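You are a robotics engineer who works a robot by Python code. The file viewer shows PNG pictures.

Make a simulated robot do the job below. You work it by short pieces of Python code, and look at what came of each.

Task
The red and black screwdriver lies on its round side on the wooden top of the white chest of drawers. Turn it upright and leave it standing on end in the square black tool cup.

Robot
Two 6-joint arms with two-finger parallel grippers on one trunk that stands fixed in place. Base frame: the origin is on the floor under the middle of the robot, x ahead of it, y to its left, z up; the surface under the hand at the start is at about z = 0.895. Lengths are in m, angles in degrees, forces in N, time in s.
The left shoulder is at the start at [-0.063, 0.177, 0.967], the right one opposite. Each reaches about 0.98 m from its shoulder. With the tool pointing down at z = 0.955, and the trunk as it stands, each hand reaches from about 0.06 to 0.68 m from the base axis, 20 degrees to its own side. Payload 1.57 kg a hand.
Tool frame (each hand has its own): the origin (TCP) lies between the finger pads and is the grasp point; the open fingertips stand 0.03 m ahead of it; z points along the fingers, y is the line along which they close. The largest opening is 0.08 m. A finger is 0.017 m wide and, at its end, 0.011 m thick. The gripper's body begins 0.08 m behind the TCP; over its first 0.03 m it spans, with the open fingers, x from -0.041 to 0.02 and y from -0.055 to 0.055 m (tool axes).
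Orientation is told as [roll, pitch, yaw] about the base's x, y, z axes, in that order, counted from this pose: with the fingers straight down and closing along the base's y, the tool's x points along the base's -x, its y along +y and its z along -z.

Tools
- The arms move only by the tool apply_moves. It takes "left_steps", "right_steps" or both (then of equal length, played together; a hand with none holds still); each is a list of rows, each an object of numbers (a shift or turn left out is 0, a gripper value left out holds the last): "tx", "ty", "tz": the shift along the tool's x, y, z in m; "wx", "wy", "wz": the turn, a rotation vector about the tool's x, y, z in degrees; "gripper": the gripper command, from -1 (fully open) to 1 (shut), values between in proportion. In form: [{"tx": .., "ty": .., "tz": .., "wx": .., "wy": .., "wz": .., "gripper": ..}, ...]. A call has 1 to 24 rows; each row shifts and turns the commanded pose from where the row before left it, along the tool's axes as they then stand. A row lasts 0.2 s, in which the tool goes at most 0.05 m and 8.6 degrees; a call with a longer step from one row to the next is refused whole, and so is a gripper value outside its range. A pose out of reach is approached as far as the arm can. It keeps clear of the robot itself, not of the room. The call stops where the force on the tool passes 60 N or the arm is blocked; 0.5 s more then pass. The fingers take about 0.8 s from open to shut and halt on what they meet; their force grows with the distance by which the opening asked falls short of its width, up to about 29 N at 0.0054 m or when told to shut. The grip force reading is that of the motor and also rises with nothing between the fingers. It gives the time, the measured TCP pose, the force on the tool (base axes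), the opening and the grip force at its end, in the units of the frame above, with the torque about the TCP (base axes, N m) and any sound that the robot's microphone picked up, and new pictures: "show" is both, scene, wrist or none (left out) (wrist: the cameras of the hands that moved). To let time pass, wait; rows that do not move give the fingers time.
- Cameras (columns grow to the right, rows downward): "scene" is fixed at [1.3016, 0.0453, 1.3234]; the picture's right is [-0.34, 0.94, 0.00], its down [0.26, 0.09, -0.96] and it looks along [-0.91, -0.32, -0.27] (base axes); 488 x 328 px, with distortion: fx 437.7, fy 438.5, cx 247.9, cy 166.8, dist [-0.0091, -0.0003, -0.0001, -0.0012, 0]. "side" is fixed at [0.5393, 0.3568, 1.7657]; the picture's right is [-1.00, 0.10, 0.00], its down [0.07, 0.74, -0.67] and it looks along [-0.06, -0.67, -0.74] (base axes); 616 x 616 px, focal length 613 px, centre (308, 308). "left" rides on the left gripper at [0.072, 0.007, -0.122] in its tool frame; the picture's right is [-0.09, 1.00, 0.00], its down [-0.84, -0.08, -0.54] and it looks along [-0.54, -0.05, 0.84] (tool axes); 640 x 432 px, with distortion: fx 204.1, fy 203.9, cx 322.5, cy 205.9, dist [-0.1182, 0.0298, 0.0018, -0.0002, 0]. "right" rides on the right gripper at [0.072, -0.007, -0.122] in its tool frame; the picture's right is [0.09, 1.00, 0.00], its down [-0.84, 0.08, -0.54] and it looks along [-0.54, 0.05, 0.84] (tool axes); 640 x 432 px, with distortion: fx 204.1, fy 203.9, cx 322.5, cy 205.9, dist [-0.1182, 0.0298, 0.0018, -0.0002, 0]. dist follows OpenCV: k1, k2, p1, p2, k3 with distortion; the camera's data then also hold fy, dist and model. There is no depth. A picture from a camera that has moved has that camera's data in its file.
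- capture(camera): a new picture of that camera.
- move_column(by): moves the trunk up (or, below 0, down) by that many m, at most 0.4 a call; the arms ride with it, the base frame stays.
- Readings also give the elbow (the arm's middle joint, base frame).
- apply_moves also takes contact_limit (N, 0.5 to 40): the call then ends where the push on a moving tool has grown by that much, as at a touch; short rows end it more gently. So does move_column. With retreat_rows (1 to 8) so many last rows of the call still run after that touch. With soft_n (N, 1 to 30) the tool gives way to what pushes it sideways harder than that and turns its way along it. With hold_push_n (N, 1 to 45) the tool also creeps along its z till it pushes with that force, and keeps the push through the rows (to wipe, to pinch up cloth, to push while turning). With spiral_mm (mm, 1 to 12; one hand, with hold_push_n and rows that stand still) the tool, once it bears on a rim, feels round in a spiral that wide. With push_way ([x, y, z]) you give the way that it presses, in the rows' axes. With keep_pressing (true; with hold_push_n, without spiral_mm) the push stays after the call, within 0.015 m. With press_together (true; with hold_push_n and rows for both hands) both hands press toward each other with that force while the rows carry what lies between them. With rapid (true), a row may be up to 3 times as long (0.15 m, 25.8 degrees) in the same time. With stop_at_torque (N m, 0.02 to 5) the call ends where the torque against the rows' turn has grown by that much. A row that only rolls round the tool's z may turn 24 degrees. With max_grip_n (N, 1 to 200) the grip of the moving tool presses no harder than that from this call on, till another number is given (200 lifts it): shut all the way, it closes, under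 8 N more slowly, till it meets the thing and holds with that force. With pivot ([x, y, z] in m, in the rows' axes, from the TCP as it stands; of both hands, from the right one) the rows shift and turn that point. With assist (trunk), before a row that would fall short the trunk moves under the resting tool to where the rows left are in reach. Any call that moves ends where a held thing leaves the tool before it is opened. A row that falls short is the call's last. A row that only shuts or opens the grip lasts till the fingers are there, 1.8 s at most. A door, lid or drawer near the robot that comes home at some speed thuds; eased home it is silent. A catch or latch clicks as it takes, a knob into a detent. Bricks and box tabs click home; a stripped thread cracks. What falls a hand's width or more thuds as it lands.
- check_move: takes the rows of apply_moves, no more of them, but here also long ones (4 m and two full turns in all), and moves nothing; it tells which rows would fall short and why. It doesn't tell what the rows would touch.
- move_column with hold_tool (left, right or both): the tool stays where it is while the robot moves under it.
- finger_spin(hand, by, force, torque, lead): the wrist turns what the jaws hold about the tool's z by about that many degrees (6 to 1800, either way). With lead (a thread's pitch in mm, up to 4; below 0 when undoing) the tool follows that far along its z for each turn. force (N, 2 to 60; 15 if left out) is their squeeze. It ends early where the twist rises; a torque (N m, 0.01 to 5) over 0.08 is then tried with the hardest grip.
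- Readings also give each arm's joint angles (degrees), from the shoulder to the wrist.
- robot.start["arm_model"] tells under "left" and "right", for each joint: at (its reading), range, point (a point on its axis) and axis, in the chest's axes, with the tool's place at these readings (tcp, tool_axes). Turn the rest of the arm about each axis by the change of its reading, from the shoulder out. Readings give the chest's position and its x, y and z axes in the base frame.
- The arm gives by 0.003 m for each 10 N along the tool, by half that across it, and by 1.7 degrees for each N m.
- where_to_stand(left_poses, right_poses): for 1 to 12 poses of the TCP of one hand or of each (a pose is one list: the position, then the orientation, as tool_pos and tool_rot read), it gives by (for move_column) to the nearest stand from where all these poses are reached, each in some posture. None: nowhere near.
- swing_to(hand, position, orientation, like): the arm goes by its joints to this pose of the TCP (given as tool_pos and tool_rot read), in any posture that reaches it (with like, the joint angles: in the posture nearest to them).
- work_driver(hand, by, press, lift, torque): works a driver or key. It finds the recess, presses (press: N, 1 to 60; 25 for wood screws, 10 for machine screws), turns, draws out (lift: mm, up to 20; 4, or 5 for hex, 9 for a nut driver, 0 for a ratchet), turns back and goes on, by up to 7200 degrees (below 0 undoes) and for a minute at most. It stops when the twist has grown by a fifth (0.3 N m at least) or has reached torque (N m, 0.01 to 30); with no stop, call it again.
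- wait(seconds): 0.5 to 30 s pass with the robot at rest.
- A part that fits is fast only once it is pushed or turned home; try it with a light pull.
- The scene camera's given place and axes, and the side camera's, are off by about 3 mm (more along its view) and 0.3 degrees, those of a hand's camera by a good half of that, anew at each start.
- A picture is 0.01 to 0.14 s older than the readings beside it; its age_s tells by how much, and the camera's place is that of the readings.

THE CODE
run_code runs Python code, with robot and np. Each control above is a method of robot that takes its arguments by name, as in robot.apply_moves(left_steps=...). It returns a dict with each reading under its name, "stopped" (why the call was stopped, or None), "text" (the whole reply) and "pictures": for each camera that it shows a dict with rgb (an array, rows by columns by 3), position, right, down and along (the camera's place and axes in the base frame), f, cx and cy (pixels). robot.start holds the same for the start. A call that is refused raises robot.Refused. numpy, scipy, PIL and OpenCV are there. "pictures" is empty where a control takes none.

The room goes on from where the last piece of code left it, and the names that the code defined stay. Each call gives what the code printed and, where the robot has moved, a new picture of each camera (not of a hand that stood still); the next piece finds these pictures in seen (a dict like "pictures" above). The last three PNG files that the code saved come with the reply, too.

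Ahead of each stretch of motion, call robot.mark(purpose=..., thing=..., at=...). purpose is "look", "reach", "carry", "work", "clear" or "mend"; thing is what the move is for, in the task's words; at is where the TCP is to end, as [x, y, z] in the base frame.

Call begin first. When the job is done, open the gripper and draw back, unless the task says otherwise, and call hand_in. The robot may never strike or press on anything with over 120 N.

Request:
begin()

```text
The code runs in /workdir/runs/start0.
time: 0.0
left_tool_pos: [0.3479, 0.0341, 1.294]
left_tool_rot: [0.0, 0.0, 0.0]
left_ft_force: [0.0, 0.2, -0.4]
left_wrist_torque: [-0.03, 0.01, 0.02]
left_grip_width: 0.0798
left_finger_force: 0.1
left_joint angles: [-24.1, 15.3, 0.0, 30.0, -3.8, 81.6, 24.3]
left_elbow: [0.0723, 0.1421, 1.2814]
right_tool_pos: [0.363, -0.3027, 1.2507]
right_tool_rot: [0.0, 0.0, 0.0]
right_ft_force: [0.2, 0.6, 0.0]
right_wrist_torque: [0.0, 0.01, 0.0]
right_grip_width: 0.0799
right_finger_force: 0.2
right_joint angles: [20.3, 6.2, 0.0, 45.2, 3.2, 81.4, -20.5]
right_elbow: [0.0248, -0.1891, 1.2979]
trunk travel left (down, up): [-0.251, 0.077]
chest position: [-0.0916, 0.0003, 0.9712]
chest axes: [[0.9872, -0.0002, -0.1594], [0.0002, 1.0, 0.0], [0.1594, 0.0, 0.9872]]
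at 0 s; pictures: scene, right, left, side
```

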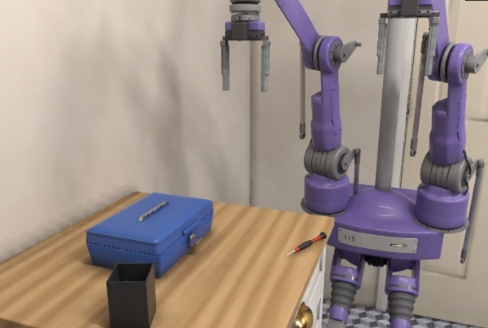

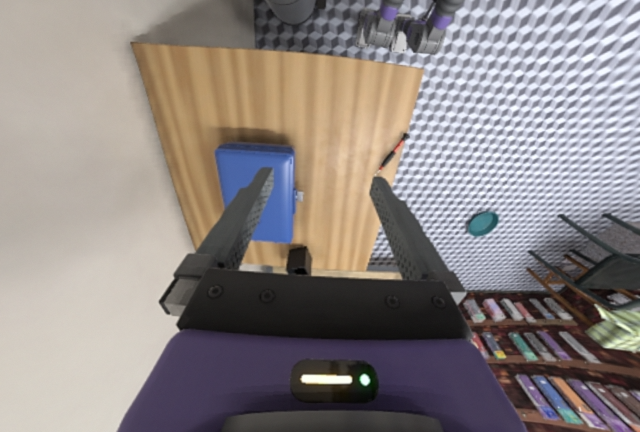

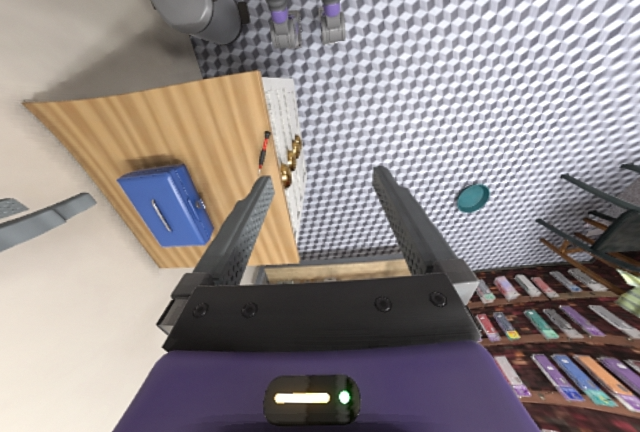

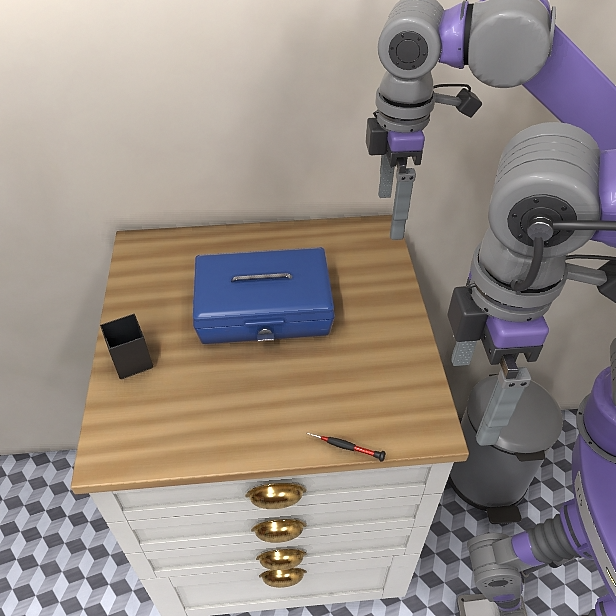

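```python
import numpy as np, cv2, json
from PIL import Image
S=robot.start
print(S.keys())
for k,v in S['pictures'].items():
    print(k,{a:(b if a!='rgb' else b.shape) for a,b in v.items()})
print(json.dumps(S['arm_model'],default=lambda o:np.asarray(o).tolist()))
def crop(img,x0,y0,x1,y1,s,name):
    im=Image.fromarray(img).crop((x0,y0,x1,y1)).resize(((x1-x0)*s,(y1-y0)*s),Image.BICUBIC)
    im.save(name); return im
P0=S['pictures']
crop(P0['side']['rgb'],290,410,410,480,8,'a.png')
crop(P0['side']['rgb'],80,300,180,390,8,'b.png')
crop(P0['scene']['rgb'],270,215,350,275,10,'c.png')
```

```text
dict_keys(['stopped', 'text', 'time', 'left_tool_pos', 'left_tool_rot', 'left_ft_force', 'left_wrist_torque', 'left_grip_width', 'left_finger_force', 'left_joint angles', 'left_elbow', 'right_tool_pos', 'right_tool_rot', 'right_ft_force', 'right_wrist_torque', 'right_grip_width', 'right_finger_force', 'right_joint angles', 'right_elbow', 'trunk travel left (down, up)', 'chest position', 'chest axes', 'pictures', 'arm_model'])
scene {'position': array([1.3016, 0.0453, 1.3234]), 'right': array([-0.3373,  0.9414,  0.    ]), 'down': array([ 0.2578,  0.0924, -0.9618]), 'along': array([-0.9054, -0.3244, -0.2739]), 'f': 437.7, 'cx': 247.9, 'cy': 166.8, 'fy': 438.5, 'dist': array([-0.0091, -0.0003, -0.0001, -0.0012,  0.    ]), 'model': 'radial', 'age_s': 0.068, 'rgb': (328, 488, 3)}
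right {'position': array([ 0.2904, -0.3096,  1.373 ]), 'right': array([-9.290e-02,  9.957e-01,  6.000e-04]), 'down': array([0.8371, 0.0778, 0.5416]), 'along': array([ 0.5392,  0.0508, -0.8406]), 'f': 204.1, 'cx': 322.5, 'cy': 205.9, 'fy': 203.9, 'dist': array([-0.1182,  0.0298,  0.0018, -0.0002,  0.    ]), 'model': 'radial', 'age_s': 0.093, 'rgb': (432, 640, 3)}
left {'position': array([0.2774, 0.0401, 1.4153]), 'right': array([0.091 , 0.9958, 0.0012]), 'down': array([ 0.8367, -0.077 ,  0.5423]), 'along': array([ 0.5402, -0.0484, -0.8402]), 'f': 204.1, 'cx': 322.5, 'cy': 205.9, 'fy': 203.9, 'dist': array([-0.1182,  0.0298,  0.0018, -0.0002,  0.    ]), 'model': 'radial', 'age_s': 0.094, 'rgb': (432, 640, 3)}
side {'position': array([0.5393, 0.3568, 1.7657]), 'right': array([-0.9954,  0.0958,  0.    ]), 'down': array([ 0.0709,  0.7366, -0.6726]), 'along': array([-0.0645, -0.6695, -0.74  ]), 'f': 612.8, 'cx': 308.0, 'cy': 308.0, 'age_s': 0.064, 'rgb': (616, 616, 3)}
{"left": {"at": [-24.05, 15.27, 0.0, 29.99, -3.76, 81.63, 24.32], "range": [[-129.0, 129.0], [-52.0, 84.0], [0.0, 0.0], [28.0, 167.0], [-164.0, 164.0], [-115.0, 115.0], [-172.0, 172.0]], "point": [[0.03, 0.1766, -0.1619], [0.03, 0.1766, 0.0], [0.0548, 0.1655, 0.0993], [0.1125, 0.1397, 0.3311], [0.2571, 0.0752, 0.6055], [0.3485, 0.0344, 0.6055], [0.3588, 0.0344, 0.5413]], "axis": [[0.0, 0.0, 1.0], [0.0, 0.0, 0.0], [0.0, 0.0, 0.0], [0.0, 0.0, 0.0], [-0.9132, 0.4076, 0.0], [0.4067, 0.9112, 0.0656], [-0.1594, 0.0, 0.9872]], "slides": [false, false, false, false, false, false, false], "tcp": [0.3835, 0.0344, 0.3883], "tool_axes": [[-0.9872, 0.0002, -0.1594], [0.0002, 1.0, 0.0], [0.1594, 0.0, -0.9872]]}, "right": {"at": [20.28, 6.24, 0.0, 45.22, 3.21, 81.38, -20.51], "range": [[-129.0, 129.0], [-52.0, 84.0], [0.0, 0.0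], [28.0, 167.0], [-164.0, 164.0], [-115.0, 115.0], [-172.0, 172.0]], "point": [[0.03, -0.1766, -0.1619], [0.03, -0.1766, 0.0], [0.0405, -0.1804, 0.1024], [0.065, -0.1895, 0.3412], [0.2759, -0.2674, 0.5643], [0.3697, -0.3021, 0.5643], [0.3801, -0.3021, 0.5002]], "axis": [[0.0, 0.0, -1.0], [0.0, 0.0, 0.0], [0.0, 0.0, 0.0], [0.0, 0.0, 0.0], [0.938, -0.3466, 0.0], [0.346, 0.9366, 0.056], [0.1597, 0.0, -0.9872]], "slides": [false, false, false, false, false, false, false], "tcp": [0.4049, -0.3021, 0.3471], "tool_axes": [[-0.9872, 0.0002, -0.1597], [0.0002, 1.0, 0.0], [0.1597, 0.0, -0.9872]]}}
at 0 s; pictures: a.png, b.png, c.png
```

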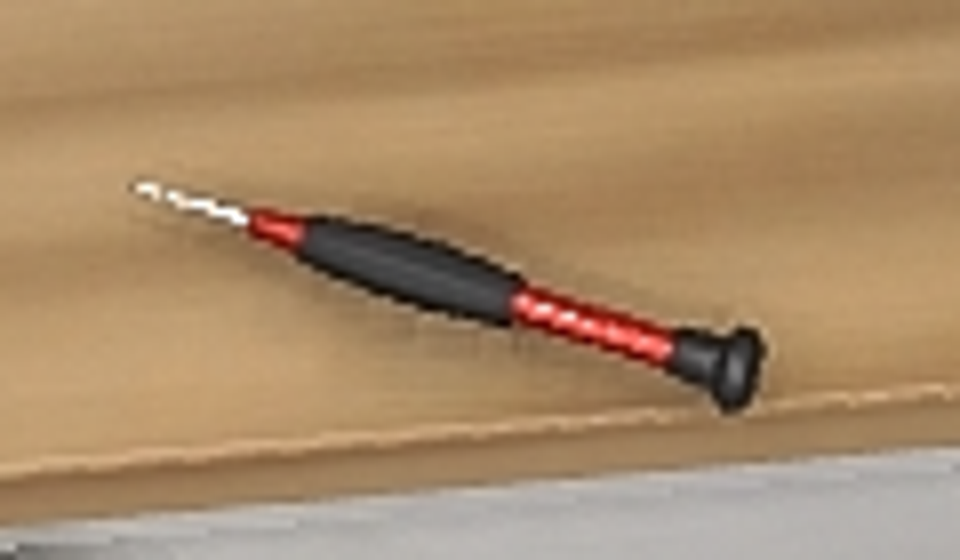

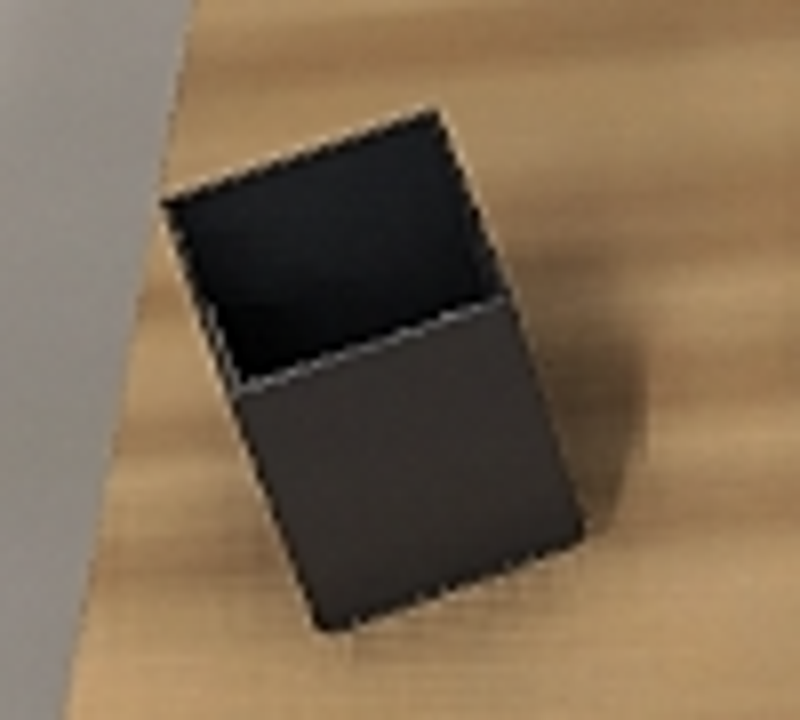

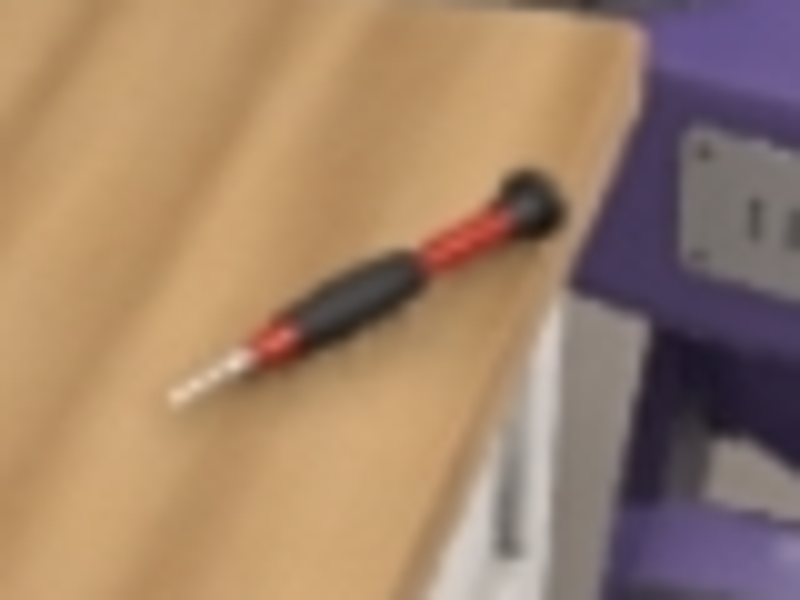

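```python
crop(P0['scene']['rgb'],90,248,170,328,10,'a.png')
crop(P0['right']['rgb'],360,120,430,190,12,'b.png')
crop(P0['right']['rgb'],275,235,325,285,16,'c.png')
def Kd(c):
    K=np.array([[c['f'],0,c['cx']],[0,c.get('fy',c['f']),c['cy']],[0,0,1.]])
    return K,np.array(c.get('dist',np.zeros(5)),float)
def ray(c,u,v):
    K,d=Kd(c)
    p=cv2.undistortPointsIter(np.array([[[u,v]]],float),K,d,None,None,(3,100,1e-9))[0,0]
    r=p[0]*np.array(c['right'])+p[1]*np.array(c['down'])+np.array(c['along'])
    return np.array(c['position']),r/np.linalg.norm(r)
def onz(c,u,v,z):
    o,r=ray(c,u,v); return o+r*(z-o[2])/r[2]
def tri(obs):
    A=np.zeros((3,3));b=np.zeros(3);R=[]
    for c,u,v in obs:
        o,r=ray(c,u,v);M=np.eye(3)-np.outer(r,r);A+=M;b+=M@o;R.append((o,M))
    p=np.linalg.solve(A,b)
    return p,[round(float(np.linalg.norm(M@(p-o))),4) for o,M in R]
def proj(c,P):
    K,d=Kd(c);P=np.atleast_2d(P)-np.array(c['position'])
    X=np.stack([P@c['right'],P@c['down'],P@c['along']],1)
    return cv2.projectPoints(X,np.zeros(3),np.zeros(3),K,d)[0][:,0]
np.set_printoptions(precision=4,suppress=True)
sd,sc=P0['side'],P0['scene']
def cp(c,x0,y0,s,u,v): return (c,x0+u/s-0.5,y0+v/s-0.5)
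for n,a,b in [('tip',(133,185),(170,405)),('red0',(248,221),(250,360)),('grip0',(302,237),(295,333)),('grip1',(517,302),(420,263)),('cap0',(672,350),(508,215)),('cap',(742,370),(535,203))]:
    print(n,*tri([cp(sd,290,410,8,*a),cp(sc,270,215,10,*b)]), onz(*cp(sd,290,410,8,*a),0.902))
```

```text
tip [ 0.4926 -0.1589  0.8954] [0.0003, 0.0003] [ 0.493  -0.1554  0.902 ]
red0 [ 0.4705 -0.1473  0.8973] [0.0004, 0.0004] [ 0.4709 -0.1451  0.902 ]
grip0 [ 0.4605 -0.1404  0.9004] [0.0009, 0.0009] [ 0.4605 -0.1404  0.902 ]
grip1 [ 0.42   -0.1215  0.9014] [0.0006, 0.0006] [ 0.42  -0.122  0.902]
cap0 [ 0.3916 -0.1074  0.9028] [0.0007, 0.0007] [ 0.3913 -0.1086  0.902 ]
cap [ 0.3782 -0.1034  0.9004] [0.0004, 0.0004] [ 0.3785 -0.103   0.902 ]
at 0 s; pictures: a.png, b.png, c.png
```

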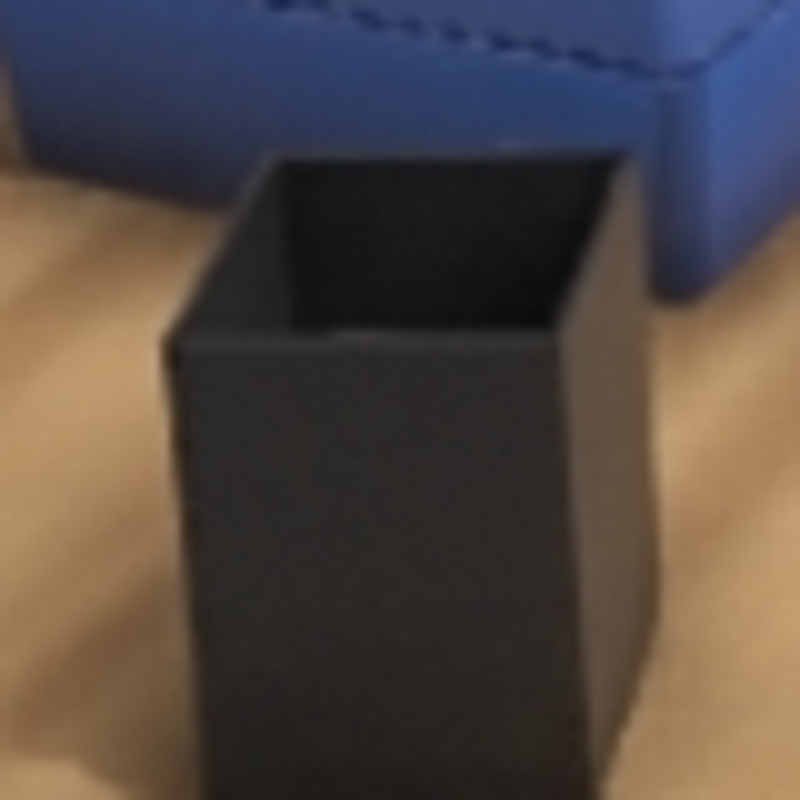

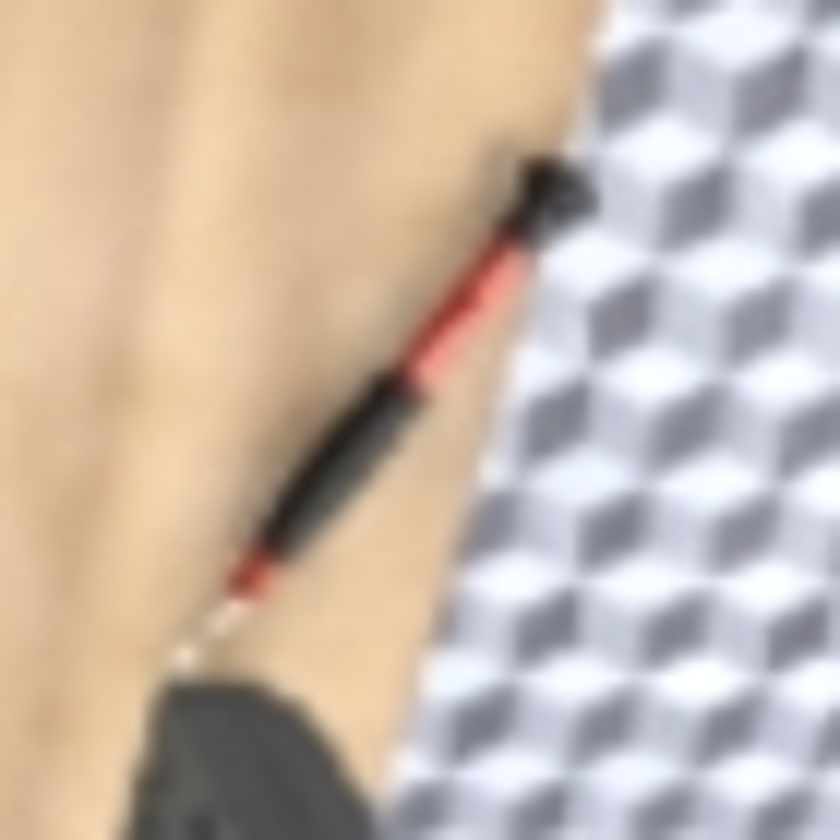

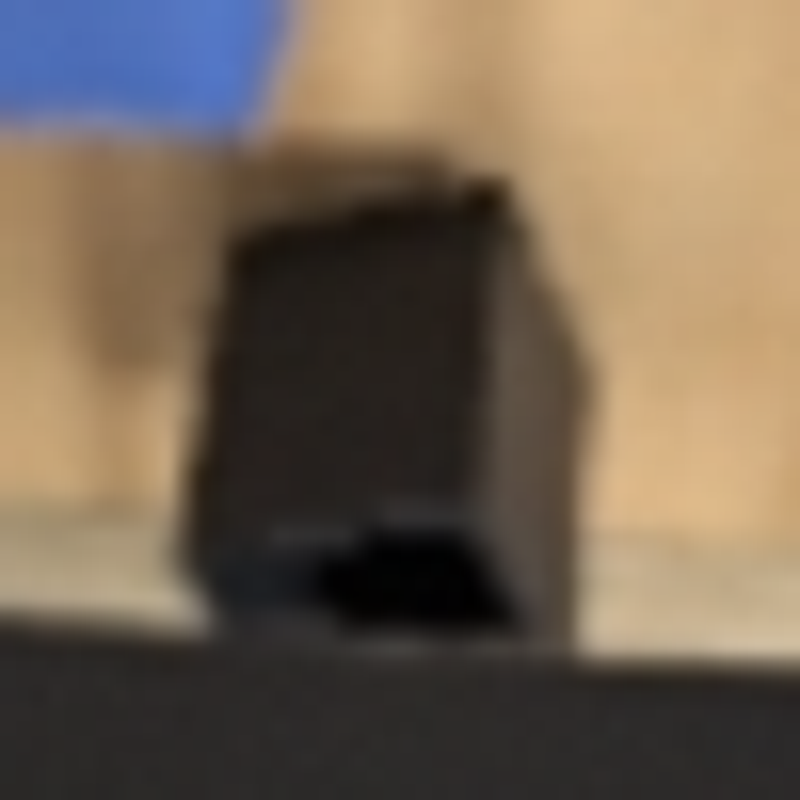

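```python
rim=[]
for n,a,b in [('far-back',(162,203),(165,342)),('near-back',(437,108),(270,152)),('near-front',(510,297),(635,150)),('far-front',(240,390),(568,338))]:
    p,e=tri([cp(sd,80,300,8,*a),cp(sc,90,248,10,*b)]);rim.append(p);print(n,p,e)
rim=np.array(rim);print(rim.mean(0),[np.linalg.norm(rim[i]-rim[i-1]) for i in range(4)])
print('bottom',onz(*cp(sd,80,300,8,320,635),0.893),onz(*cp(sd,80,300,8,587,540),0.893))
print('bottom tri',tri([cp(sd,80,300,8,587,540),cp(sc,90,248,10,660,610)]))
for n,(u,v) in dict(fl=(72,484),fr=(467,452),br=(395,215),bl=(117,231)).items(): print(n,onz(sd,u,v,0.894))
print('corner',tri([(sd,467,453),(sc,334,217.5),(P0['right'],423,69),(P0['left'],259,71)]))
for n,(u,v) in dict(fl=(194,318),fr=(333,309),br=(324,248),bl=(195,255)).items(): print('box',n,onz(sd,u,v,0.97))
print(tri([(sd,333,309),(sc,213,203)]),tri([(sd,194,318),(sc,157,247)]))
rc=P0['right']
for n,a,b,c in [('tip',(133,185),(170,405),(180,665)),('red0',(248,221),(250,360),(238,597)),('grip0',(302,237),(295,333),(268,553)),('grip1',(517,302),(420,263),(410,382)),('cap0',(672,350),(508,215),(518,243)),('cap',(742,370),(535,203),(558,190))]:
    print(n,*tri([cp(sd,290,410,8,*a),cp(sc,270,215,10,*b),cp(rc,360,120,12,*c)]))
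Image.fromarray(sd['rgb']).resize((1232,1232),Image.BICUBIC).save('a.png')
Image.fromarray(sc['rgb']).resize((1464,984),Image.BICUBIC).save('b.png')
```

```text
far-back [ 0.8253 -0.3504  0.9792] [0.0002, 0.0002]
near-back [ 0.7699 -0.372   0.979 ] [0.0, 0.0]
near-front [ 0.7496 -0.3165  0.9794] [0.0003, 0.0003]
far-front [ 0.8025 -0.2963  0.9789] [0.0009, 0.0009]
[ 0.7868 -0.3338  0.9791] [np.float64(0.058756703152517915), np.float64(0.05944942544238337), np.float64(0.05912365983189945), np.float64(0.056571875415158866)]
bottom [ 0.806  -0.2982  0.893 ] [ 0.75   -0.3186  0.893 ]
bottom tri (array([ 0.7498, -0.3176,  0.8937]), [0.0004, 0.0004])
fl [ 0.8562 -0.1054  0.894 ]
fr [ 0.2422 -0.1009  0.894 ]
br [ 0.2434 -0.6922  0.894 ]
bl [ 0.8543 -0.6963  0.894 ]
corner (array([ 0.2417, -0.1008,  0.889 ]), [0.0011, 0.0019, 0.0024, 0.0014])
box fl [ 0.6684 -0.3587  0.97  ]
box fr [ 0.4266 -0.3565  0.97  ]
box br [ 0.4243 -0.5156  0.97  ]
box bl [ 0.6711 -0.5195  0.97  ]
(array([ 0.4259, -0.3574,  0.9644]), [0.0031, 0.0031]) (array([ 0.6689, -0.3606,  0.9639]), [0.0027, 0.0027])
tip [ 0.4916 -0.1582  0.8953] [0.0014, 0.0007, 0.002]
red0 [ 0.4715 -0.1477  0.8976] [0.001, 0.001, 0.0016]
grip0 [ 0.4607 -0.1423  0.8991] [0.0005, 0.0028, 0.0031]
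grip1 [ 0.4208 -0.1231  0.9006] [0.001, 0.0022, 0.003]
cap0 [ 0.3914 -0.1091  0.9013] [0.0002, 0.0024, 0.0026]
cap [ 0.3796 -0.1043  0.9003] [0.0015, 0.0015, 0.0026]
at 0 s; pictures: a.png, b.png
```

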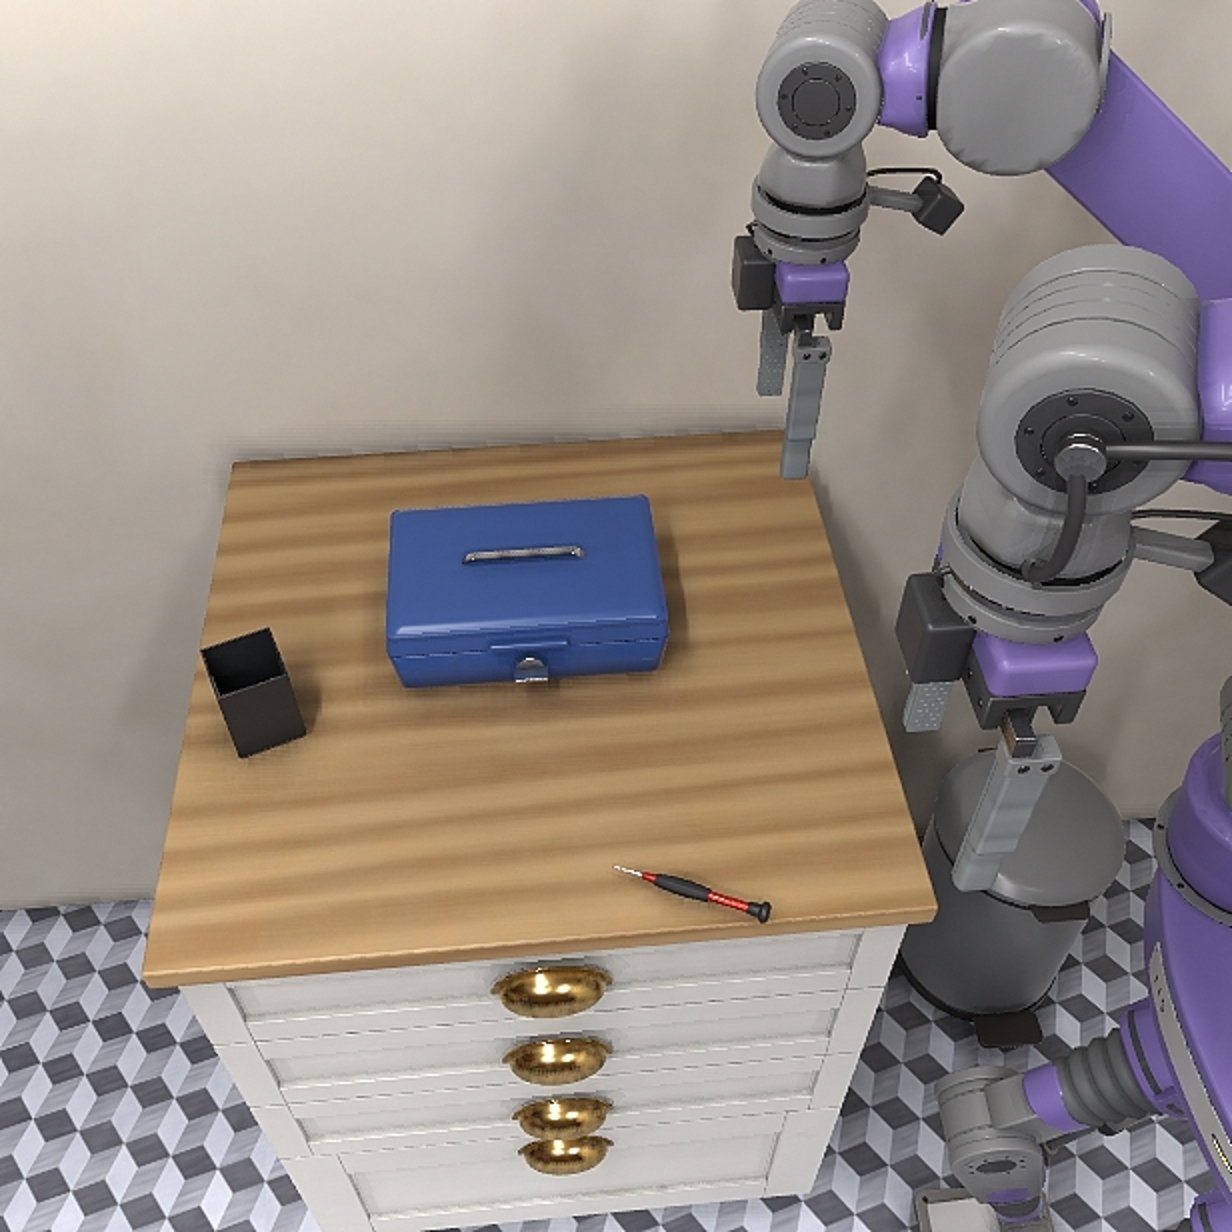

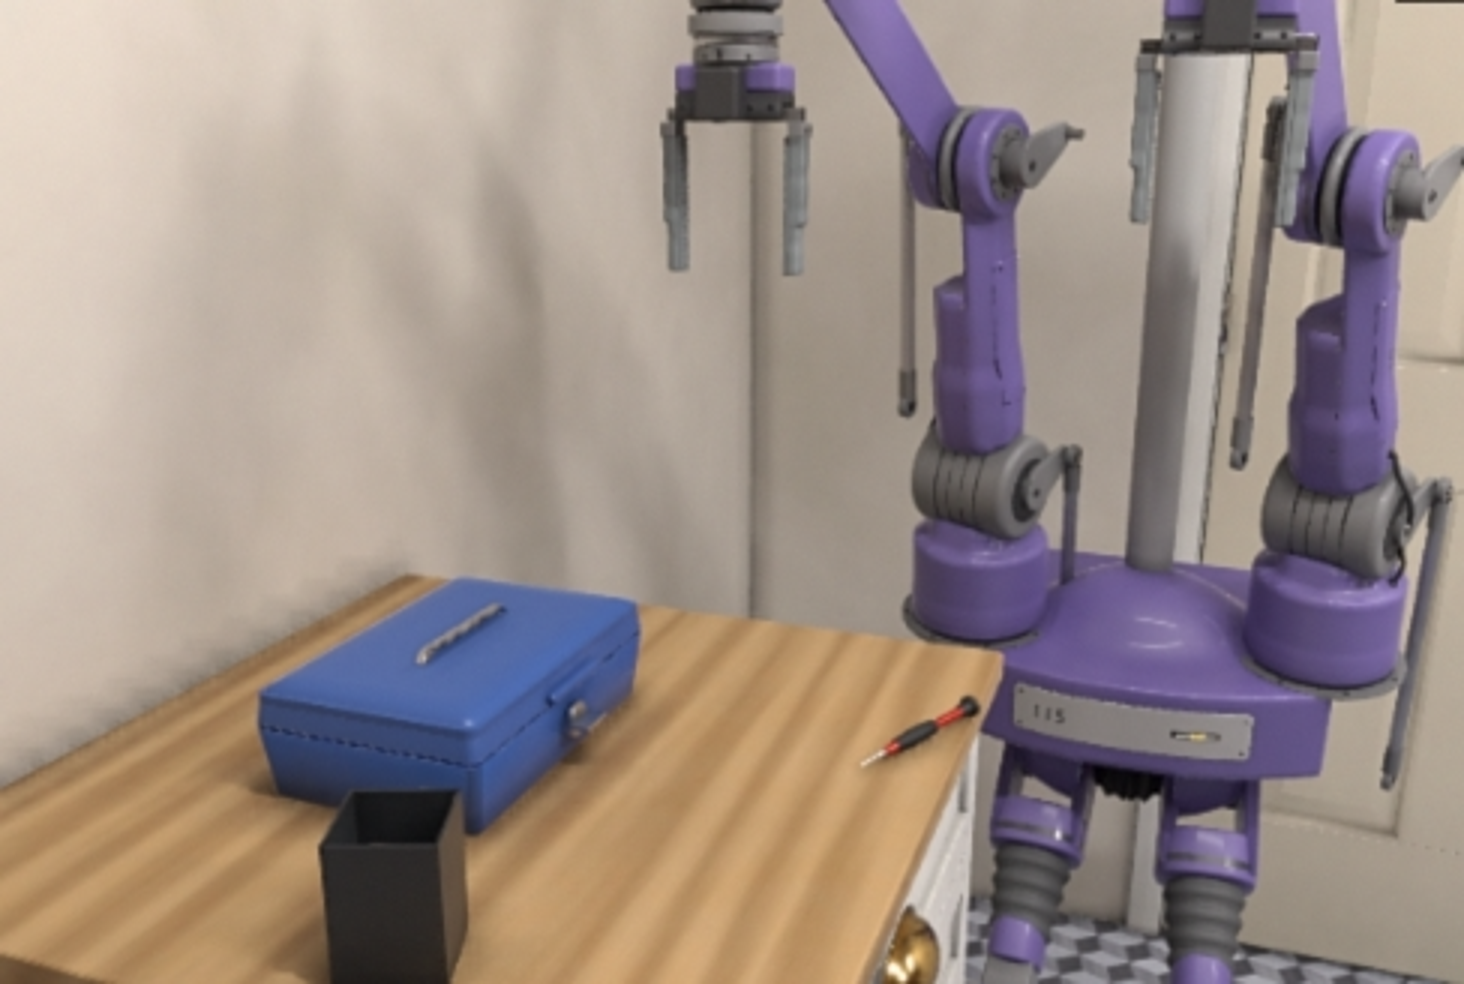

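```python
from scipy.spatial.transform import Rotation as Ro, Slerp
R0=np.diag([-1.,1,-1])
def Rof(rpy): return Ro.from_euler('xyz',rpy,degrees=True).as_matrix()@R0
def rpy(R): return Ro.from_matrix(R@R0.T).as_euler('xyz',degrees=True)
def pose(r): return np.array(r['right_tool_pos'],float),Rof(r['right_tool_rot'])
def rows_of(p,R,poses,grips=None):
    out=[]
    for i,(q,Q) in enumerate(poses):
        t=R.T@(q-p);w=Ro.from_matrix(R.T@Q).as_rotvec(degrees=True)
        d=dict(tx=t[0],ty=t[1],tz=t[2],wx=w[0],wy=w[1],wz=w[2]);d={k:round(float(v),5) for k,v in d.items()}
        if grips is not None and grips[i] is not None: d['gripper']=float(grips[i])
        out.append(d);p,R=q,Q
    return out
def gval(w): return 1-2*w/0.08
def Rz(a): return Ro.from_euler('z',a,degrees=True).as_matrix()
beta=22
Rg=Rof([0,-beta,-26.0])
G=np.array([0.405,-0.1145,0.902])
pg=G-0.0255*Rg[:,2]
def place_R(yaw,down): return Rof([0,-(90-down),yaw])@Rz(180)
Rp=place_R(-23,beta+10)
pp=np.array([0.815,-0.346,0.995])-0.0255*Rp[:,2]
print(pg,pp,rpy(Rp))
L=lambda p,R:[*map(float,p),*map(float,rpy(R))]
print(robot.where_to_stand(right_poses=[L(pg,Rg),L(pp,Rp),L(pp+[-0.02,0.01,0.115],place_R(-23,beta))]))
p,R=pose(S)
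pre=pg+np.array([0,0,0.05])
way=[(np.array([0.38,-0.22,1.05]),Rof([0,-15,-18])),(pre,Rg),(pg,Rg),(pg+[0,0,0.1],Rg)]
for sgn in (1,-1):
    w=way+[(np.array([0.58,-0.22,1.1]),Rof([0,-45,-24])@Rz(sgn*90)),(pp+[-0.02,0.01,0.115],place_R(-23,beta)),(pp,Rp)]
    print(sgn,robot.check_move(right_steps=rows_of(p,R,w))['text'])
crop(sd['rgb'],360,140,440,250,8,'a.png')
crop(sd['rgb'],440,330,550,455,8,'b.png')
crop(sc['rgb'],210,20,290,100,10,'c.png')
```

```text
[ 0.3964 -0.1103  0.9256] [ 0.7951 -0.3376  1.0085] [  0.  58. 157.]
{'stopped': None, 'text': 'by: 0.0', 'by': 0.0, 'pictures': {}}
1 right hand would fall short: row 6, 7 (row 6: joint 6 at its end (1 is at the shoulder); short by 0.094 m and 39.0 degrees; another posture of the arm reaches the last pose; with assist the robot looks for a place from which the rows are in reach)
-1 every row is in reach
at 0 s; pictures: scene, side, a.png, b.png, c.png
```

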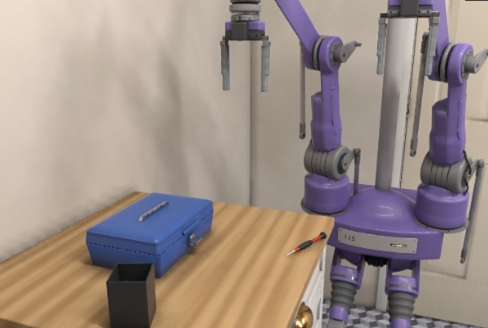

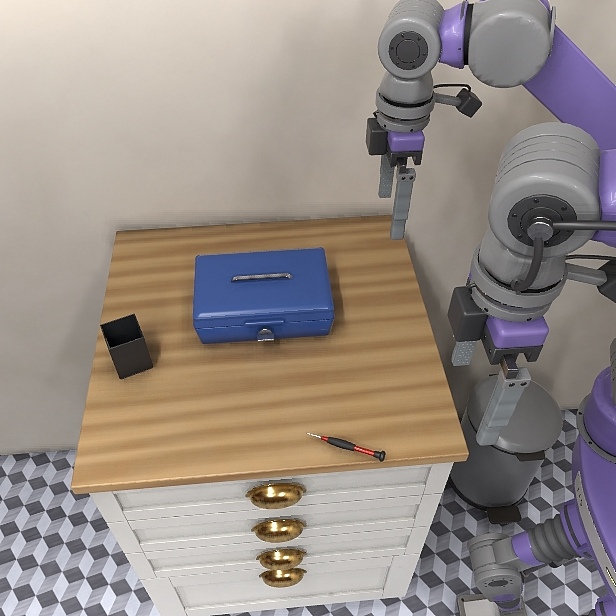

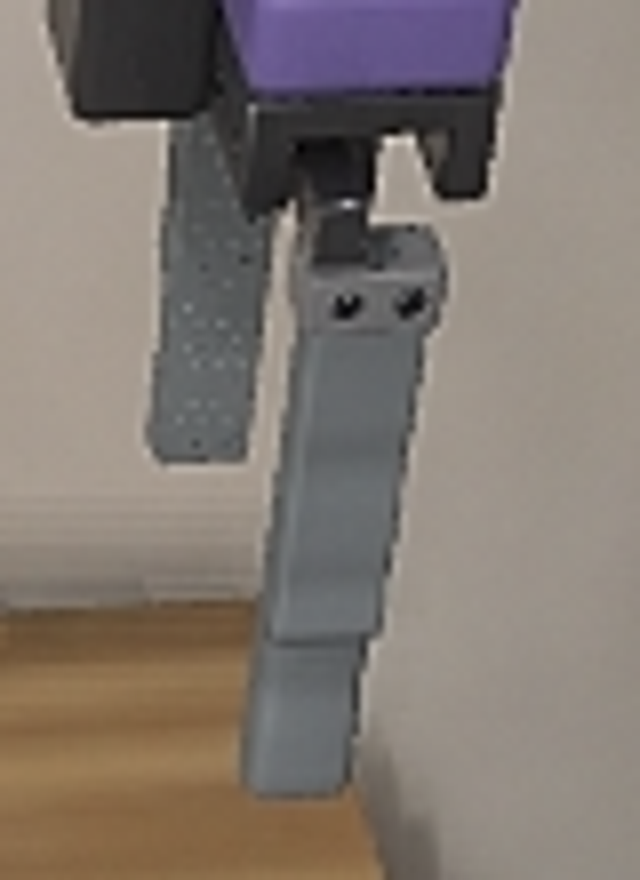

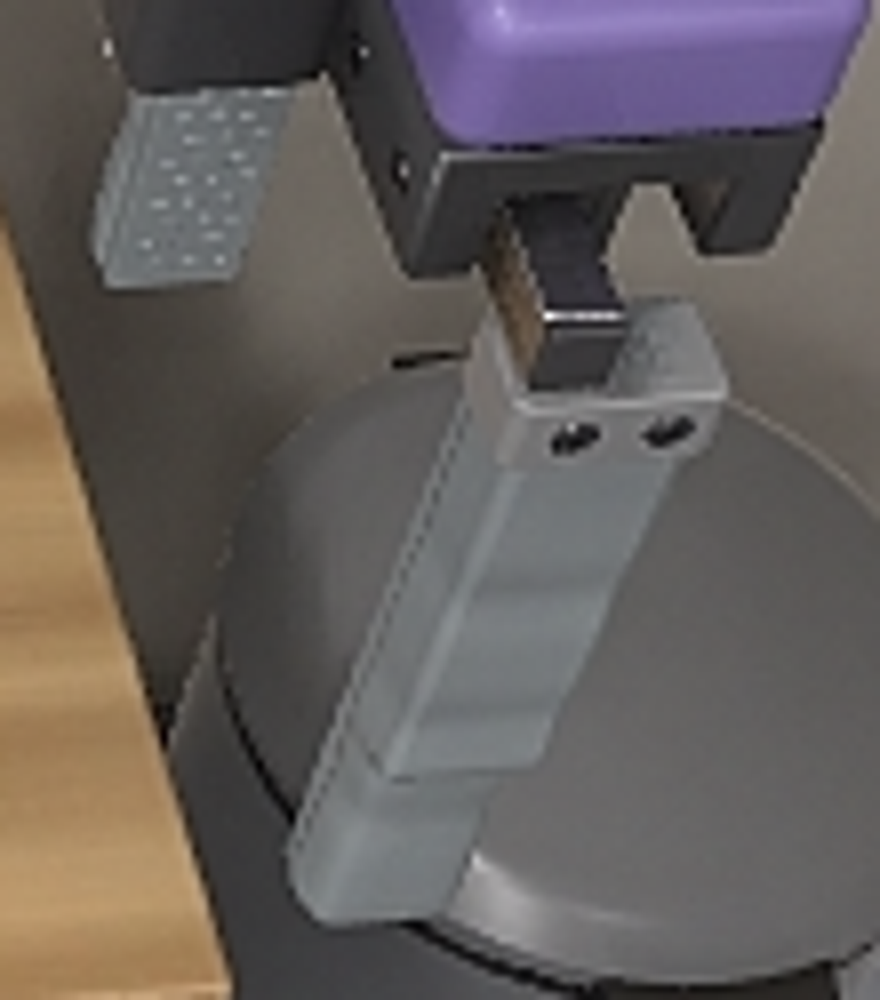

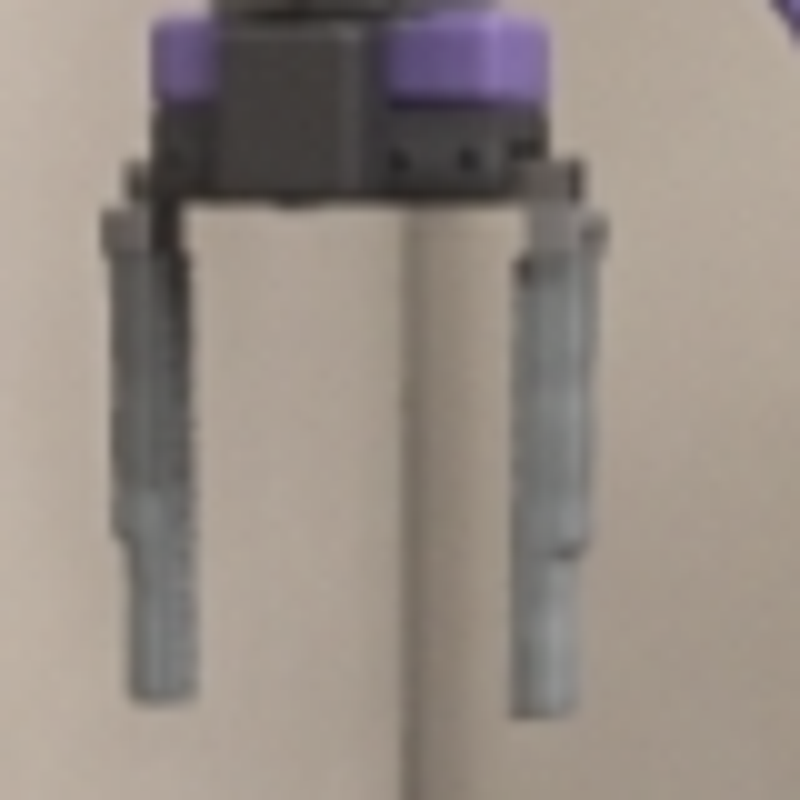

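```python
def bez(C,s):
    C=[np.array(c,float) for c in C]
    while len(C)>1: C=[(1-s)*a+s*b for a,b in zip(C[:-1],C[1:])]
    return C[0]
def ease(n,a=0.25):
    t=(np.arange(n)+0.5)/n
    v=np.minimum(1,np.minimum(t/a,(1-t)/a)); return np.cumsum(v)/v.sum()
def sl(Ra,Rb,s): return Ra@Ro.from_rotvec(s*Ro.from_matrix(Ra.T@Rb).as_rotvec()).as_matrix()
def stepmax(rows): return max(np.linalg.norm([r['tx'],r['ty'],r['tz']]) for r in rows),max(np.linalg.norm([r['wx'],r['wy'],r['wz']]) for r in rows)
beta=20
Rg=Rof([0,-beta,-26.0])
pg=G-0.0255*Rg[:,2]
pre=pg+[0,0,0.04]
p,R=pose(S)
ss=ease(13)
poses=[(bez([p,[0.372,-0.27,1.10],[0.392,-0.15,1.0],pre],s),sl(R,Rg,s)) for s in ss]
gr=[gval(0.08+(0.036-0.08)*min(1,s*1.3)) for s in ss]
rows=rows_of(p,R,poses,gr)
lf=np.array([0.348,-0.011,1.264])
print(stepmax(rows),[round(float(np.linalg.norm(q-0.22*Q[:,2]-lf)),3) for q,Q in poses])
ck=robot.check_move(right_steps=rows)['text'];print(ck)
if 'every row' in ck and stepmax(rows)[0]<0.05:
    robot.mark(purpose='reach',thing='red and black screwdriver',at=[float(x) for x in pg])
    r=robot.apply_moves(right_steps=rows);print(r['text'],pre)
```

```text
(np.float64(0.04428292108702857), np.float64(3.3469417422327505)) [0.352, 0.335, 0.307, 0.271, 0.235, 0.202, 0.172, 0.147, 0.128, 0.118, 0.115, 0.114, 0.115]
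every row is in reach
time: 3.0
left_tool_pos: [0.3478, 0.0341, 1.2941]
left_tool_rot: [0.0, 0.0, 0.0]
left_ft_force: [0.2, 0.7, 0.0]
left_wrist_torque: [0.02, -0.01, 0.02]
left_grip_width: 0.0798
left_finger_force: 0.1
left_joint angles: [-24.1, 15.3, 0.0, 30.0, -3.8, 81.6, 24.3]
left_elbow: [0.0723, 0.1421, 1.2814]
right_tool_pos: [0.3967, -0.1094, 0.9642]
right_tool_rot: [0.1, -20.0, -26.3]
right_ft_force: [-0.5, -0.9, 0.1]
right_wrist_torque: [0.03, 0.02, -0.03]
right_grip_width: 0.0354
right_finger_force: 0.0
right_joint angles: [-15.6, -6.7, 0.0, 103.9, -16.7, 66.6, 46.0]
right_elbow: [-0.048, -0.1855, 1.3099]
right joints allow a turn about the tool's z of: [120.0, -210.0]
trunk travel left (down, up): [-0.251, 0.077]
chest position: [-0.0917, 0.0003, 0.9712]
chest axes: [[0.9872, 0.0, -0.1593], [0.0, 1.0, 0.0], [0.1593, 0.0, 0.9872]] [ 0.3972 -0.1107  0.966 ]
at 3 s; pictures: scene, right, side
```

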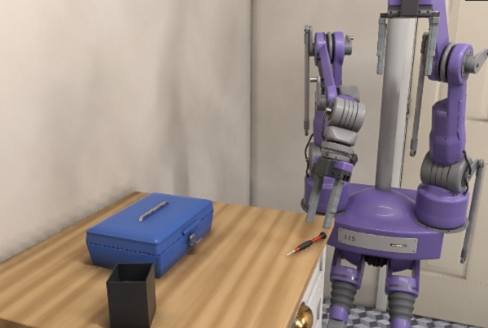

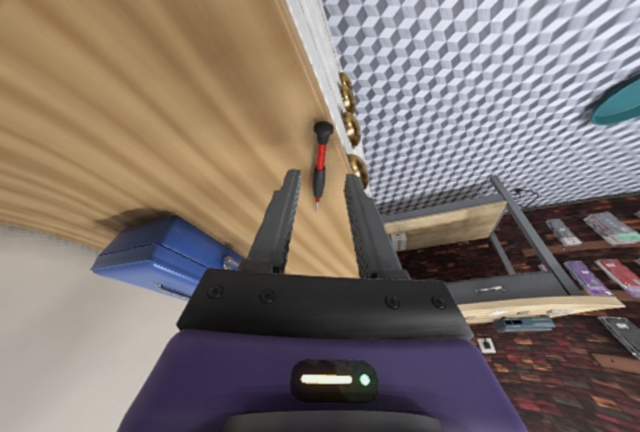

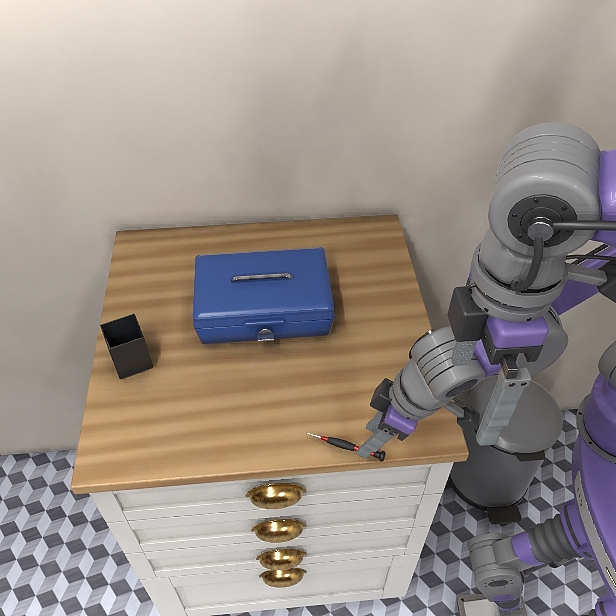

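```python
P1=dict(seen);r1=r
p,R=pose(r)
def fing(p,R,w):
    return np.array([p+R@np.array([x,sy*y,0.03]) for sy in(-1,1) for x,y in((-.0085,w/2),(.0085,w/2),(.0085,w/2+.011),(-.0085,w/2+.011))])
def over(c,box,s,name,polys=(),pts=()):
    x0,y0,x1,y1=box
    im=np.array(Image.fromarray(c['rgb']).crop(box).resize(((x1-x0)*s,(y1-y0)*s),Image.BICUBIC))
    f=lambda P:np.round((proj(c,P)+0.5-[x0,y0])*s).astype(np.int32)
    for P in polys: cv2.polylines(im,[f(P)],True,(0,255,0),1)
    for P in pts: cv2.circle(im,tuple(map(int,f(P)[0])),3,(0,255,255),-1)
    Image.fromarray(im).save(name)
F=fing(p,R,r['right_grip_width'])
SD=np.array([[0.4926,-0.1589,0.8954],[0.4705,-0.1473,0.8973],[0.4605,-0.1404,0.9004],[0.42,-0.1215,0.9014],[0.3916,-0.1074,0.9028],[0.3782,-0.1034,0.9004]])
over(P1['right'],(270,110,380,220),9,'a.png',[F[:4],F[4:]],SD)
over(P1['side'],(300,400,410,475),9,'b.png',[F[:4],F[4:]],SD)
over(P1['scene'],(280,195,350,265),12,'c.png',[F[:4],F[4:]],SD)
```

```text
at 3 s; pictures: a.png, b.png, c.png
```

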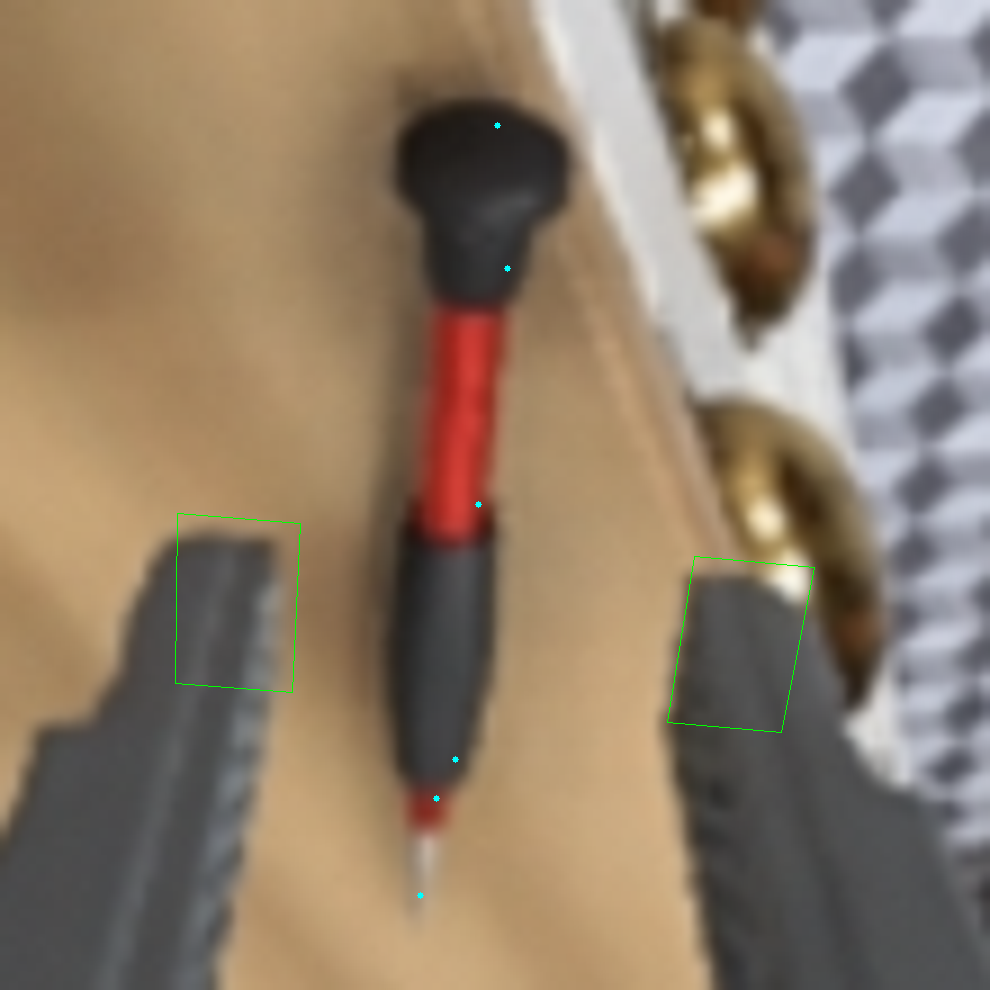

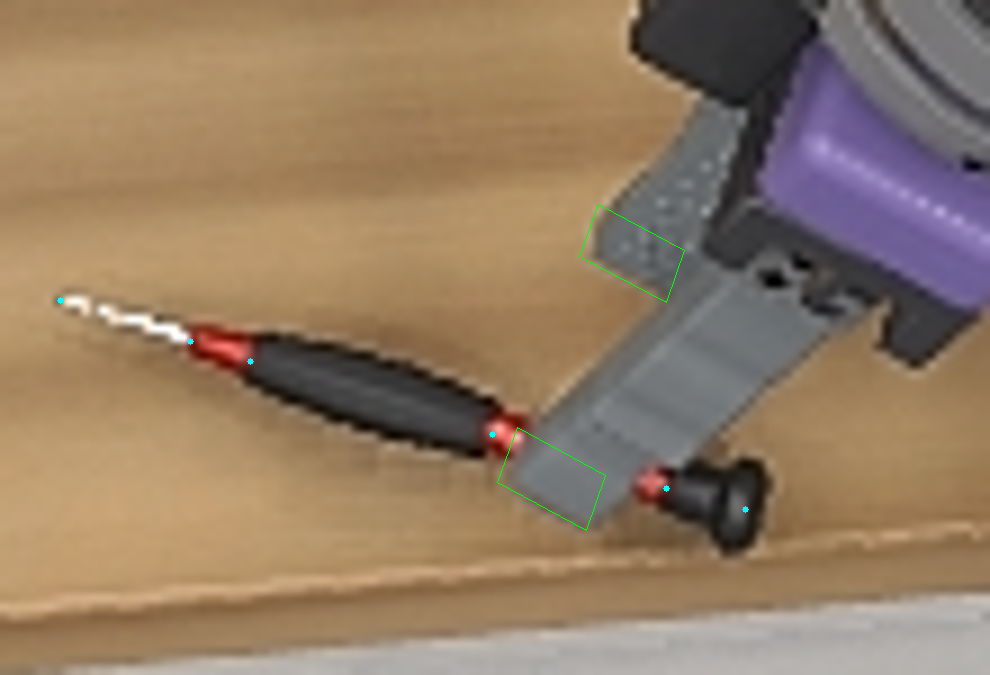

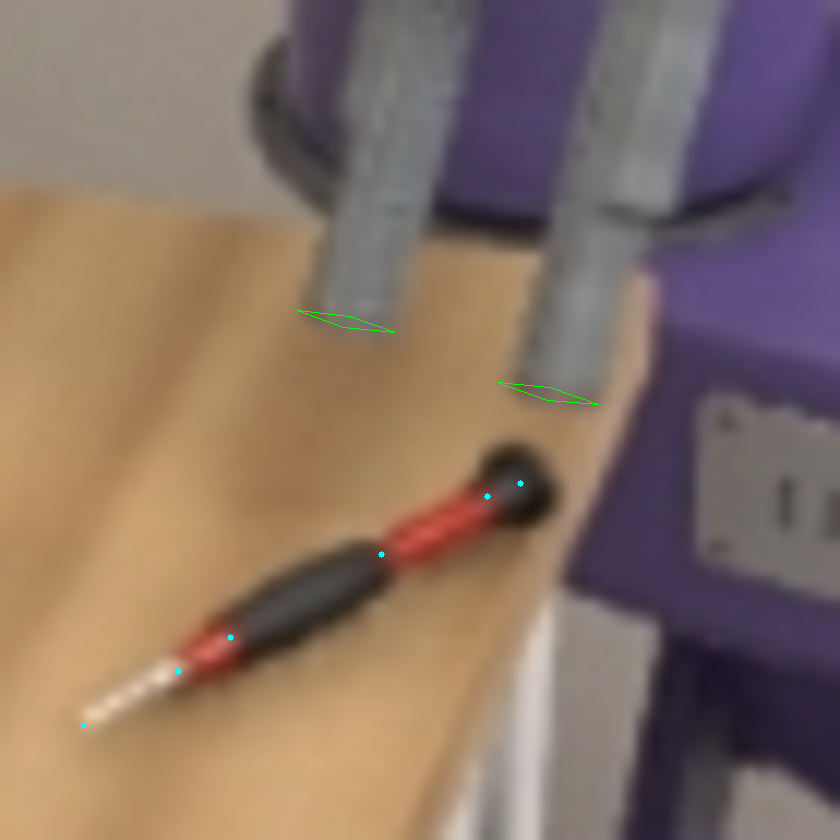

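```python
w1=P1['right']
obs=[('tip',(133,185),(170,405),(417,922)),('red0',(248,221),(250,360),(426,825)),('grip1',(517,300),(420,263),(455,522)),('cap0',(672,349),(505,217),(470,290)),('cap',(742,370),(533,203),(483,160))]
pts={}
for n,a,b,c in obs:
    q,e=tri([cp(sd,290,410,8,a[0]-4,a[1]+2),cp(sc,270,215,10,b[0]-3,b[1]-7),cp(w1,270,110,9,c[0]+14,c[1]-14)])
    pts[n]=q
    print(n,q,e,onz(*cp(w1,270,110,9,c[0]+14,c[1]-14),q[2]))
d=pts['tip']-pts['cap'];print(np.degrees(np.arctan2(d[1],d[0])),np.linalg.norm(d),d/np.linalg.norm(d))
for n,v,u0,u1 in[('cap',160,397,568),('red',400,428,497),('grip',630,388,495)]:
    z={'cap':0.9025,'red':0.902,'grip':0.901}[n]
    a=onz(*cp(w1,270,110,9,u0+14,v-14),z);b=onz(*cp(w1,270,110,9,u1+14,v-14+ (u1-u0)*0.07),z);print(n,np.linalg.norm(a-b),(a+b)/2)
```

```text
tip [ 0.4938 -0.1582  0.8972] [0.0004, 0.0008, 0.0006] [ 0.4939 -0.1576  0.8972]
red0 [ 0.4714 -0.147   0.8988] [0.0005, 0.0005, 0.0] [ 0.4715 -0.147   0.8988]
grip1 [ 0.4202 -0.122   0.9023] [0.0007, 0.0005, 0.0006] [ 0.4196 -0.1223  0.9023]
cap0 [ 0.3917 -0.1087  0.9031] [0.0009, 0.0006, 0.0011] [ 0.3915 -0.1097  0.9031]
cap [ 0.3792 -0.1036  0.9019] [0.0008, 0.0006, 0.0002] [ 0.3794 -0.1038  0.9019]
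-25.49319432649276 0.12699988491915645 [ 0.902  -0.4301 -0.0372]
cap 0.01577908299081117 [ 0.3796 -0.1039  0.9025]
red 0.007150265555750061 [ 0.4048 -0.1157  0.902 ]
grip 0.012679497667914314 [ 0.4364 -0.1307  0.901 ]
at 3 s; pictures: none, as the robot has not moved
```

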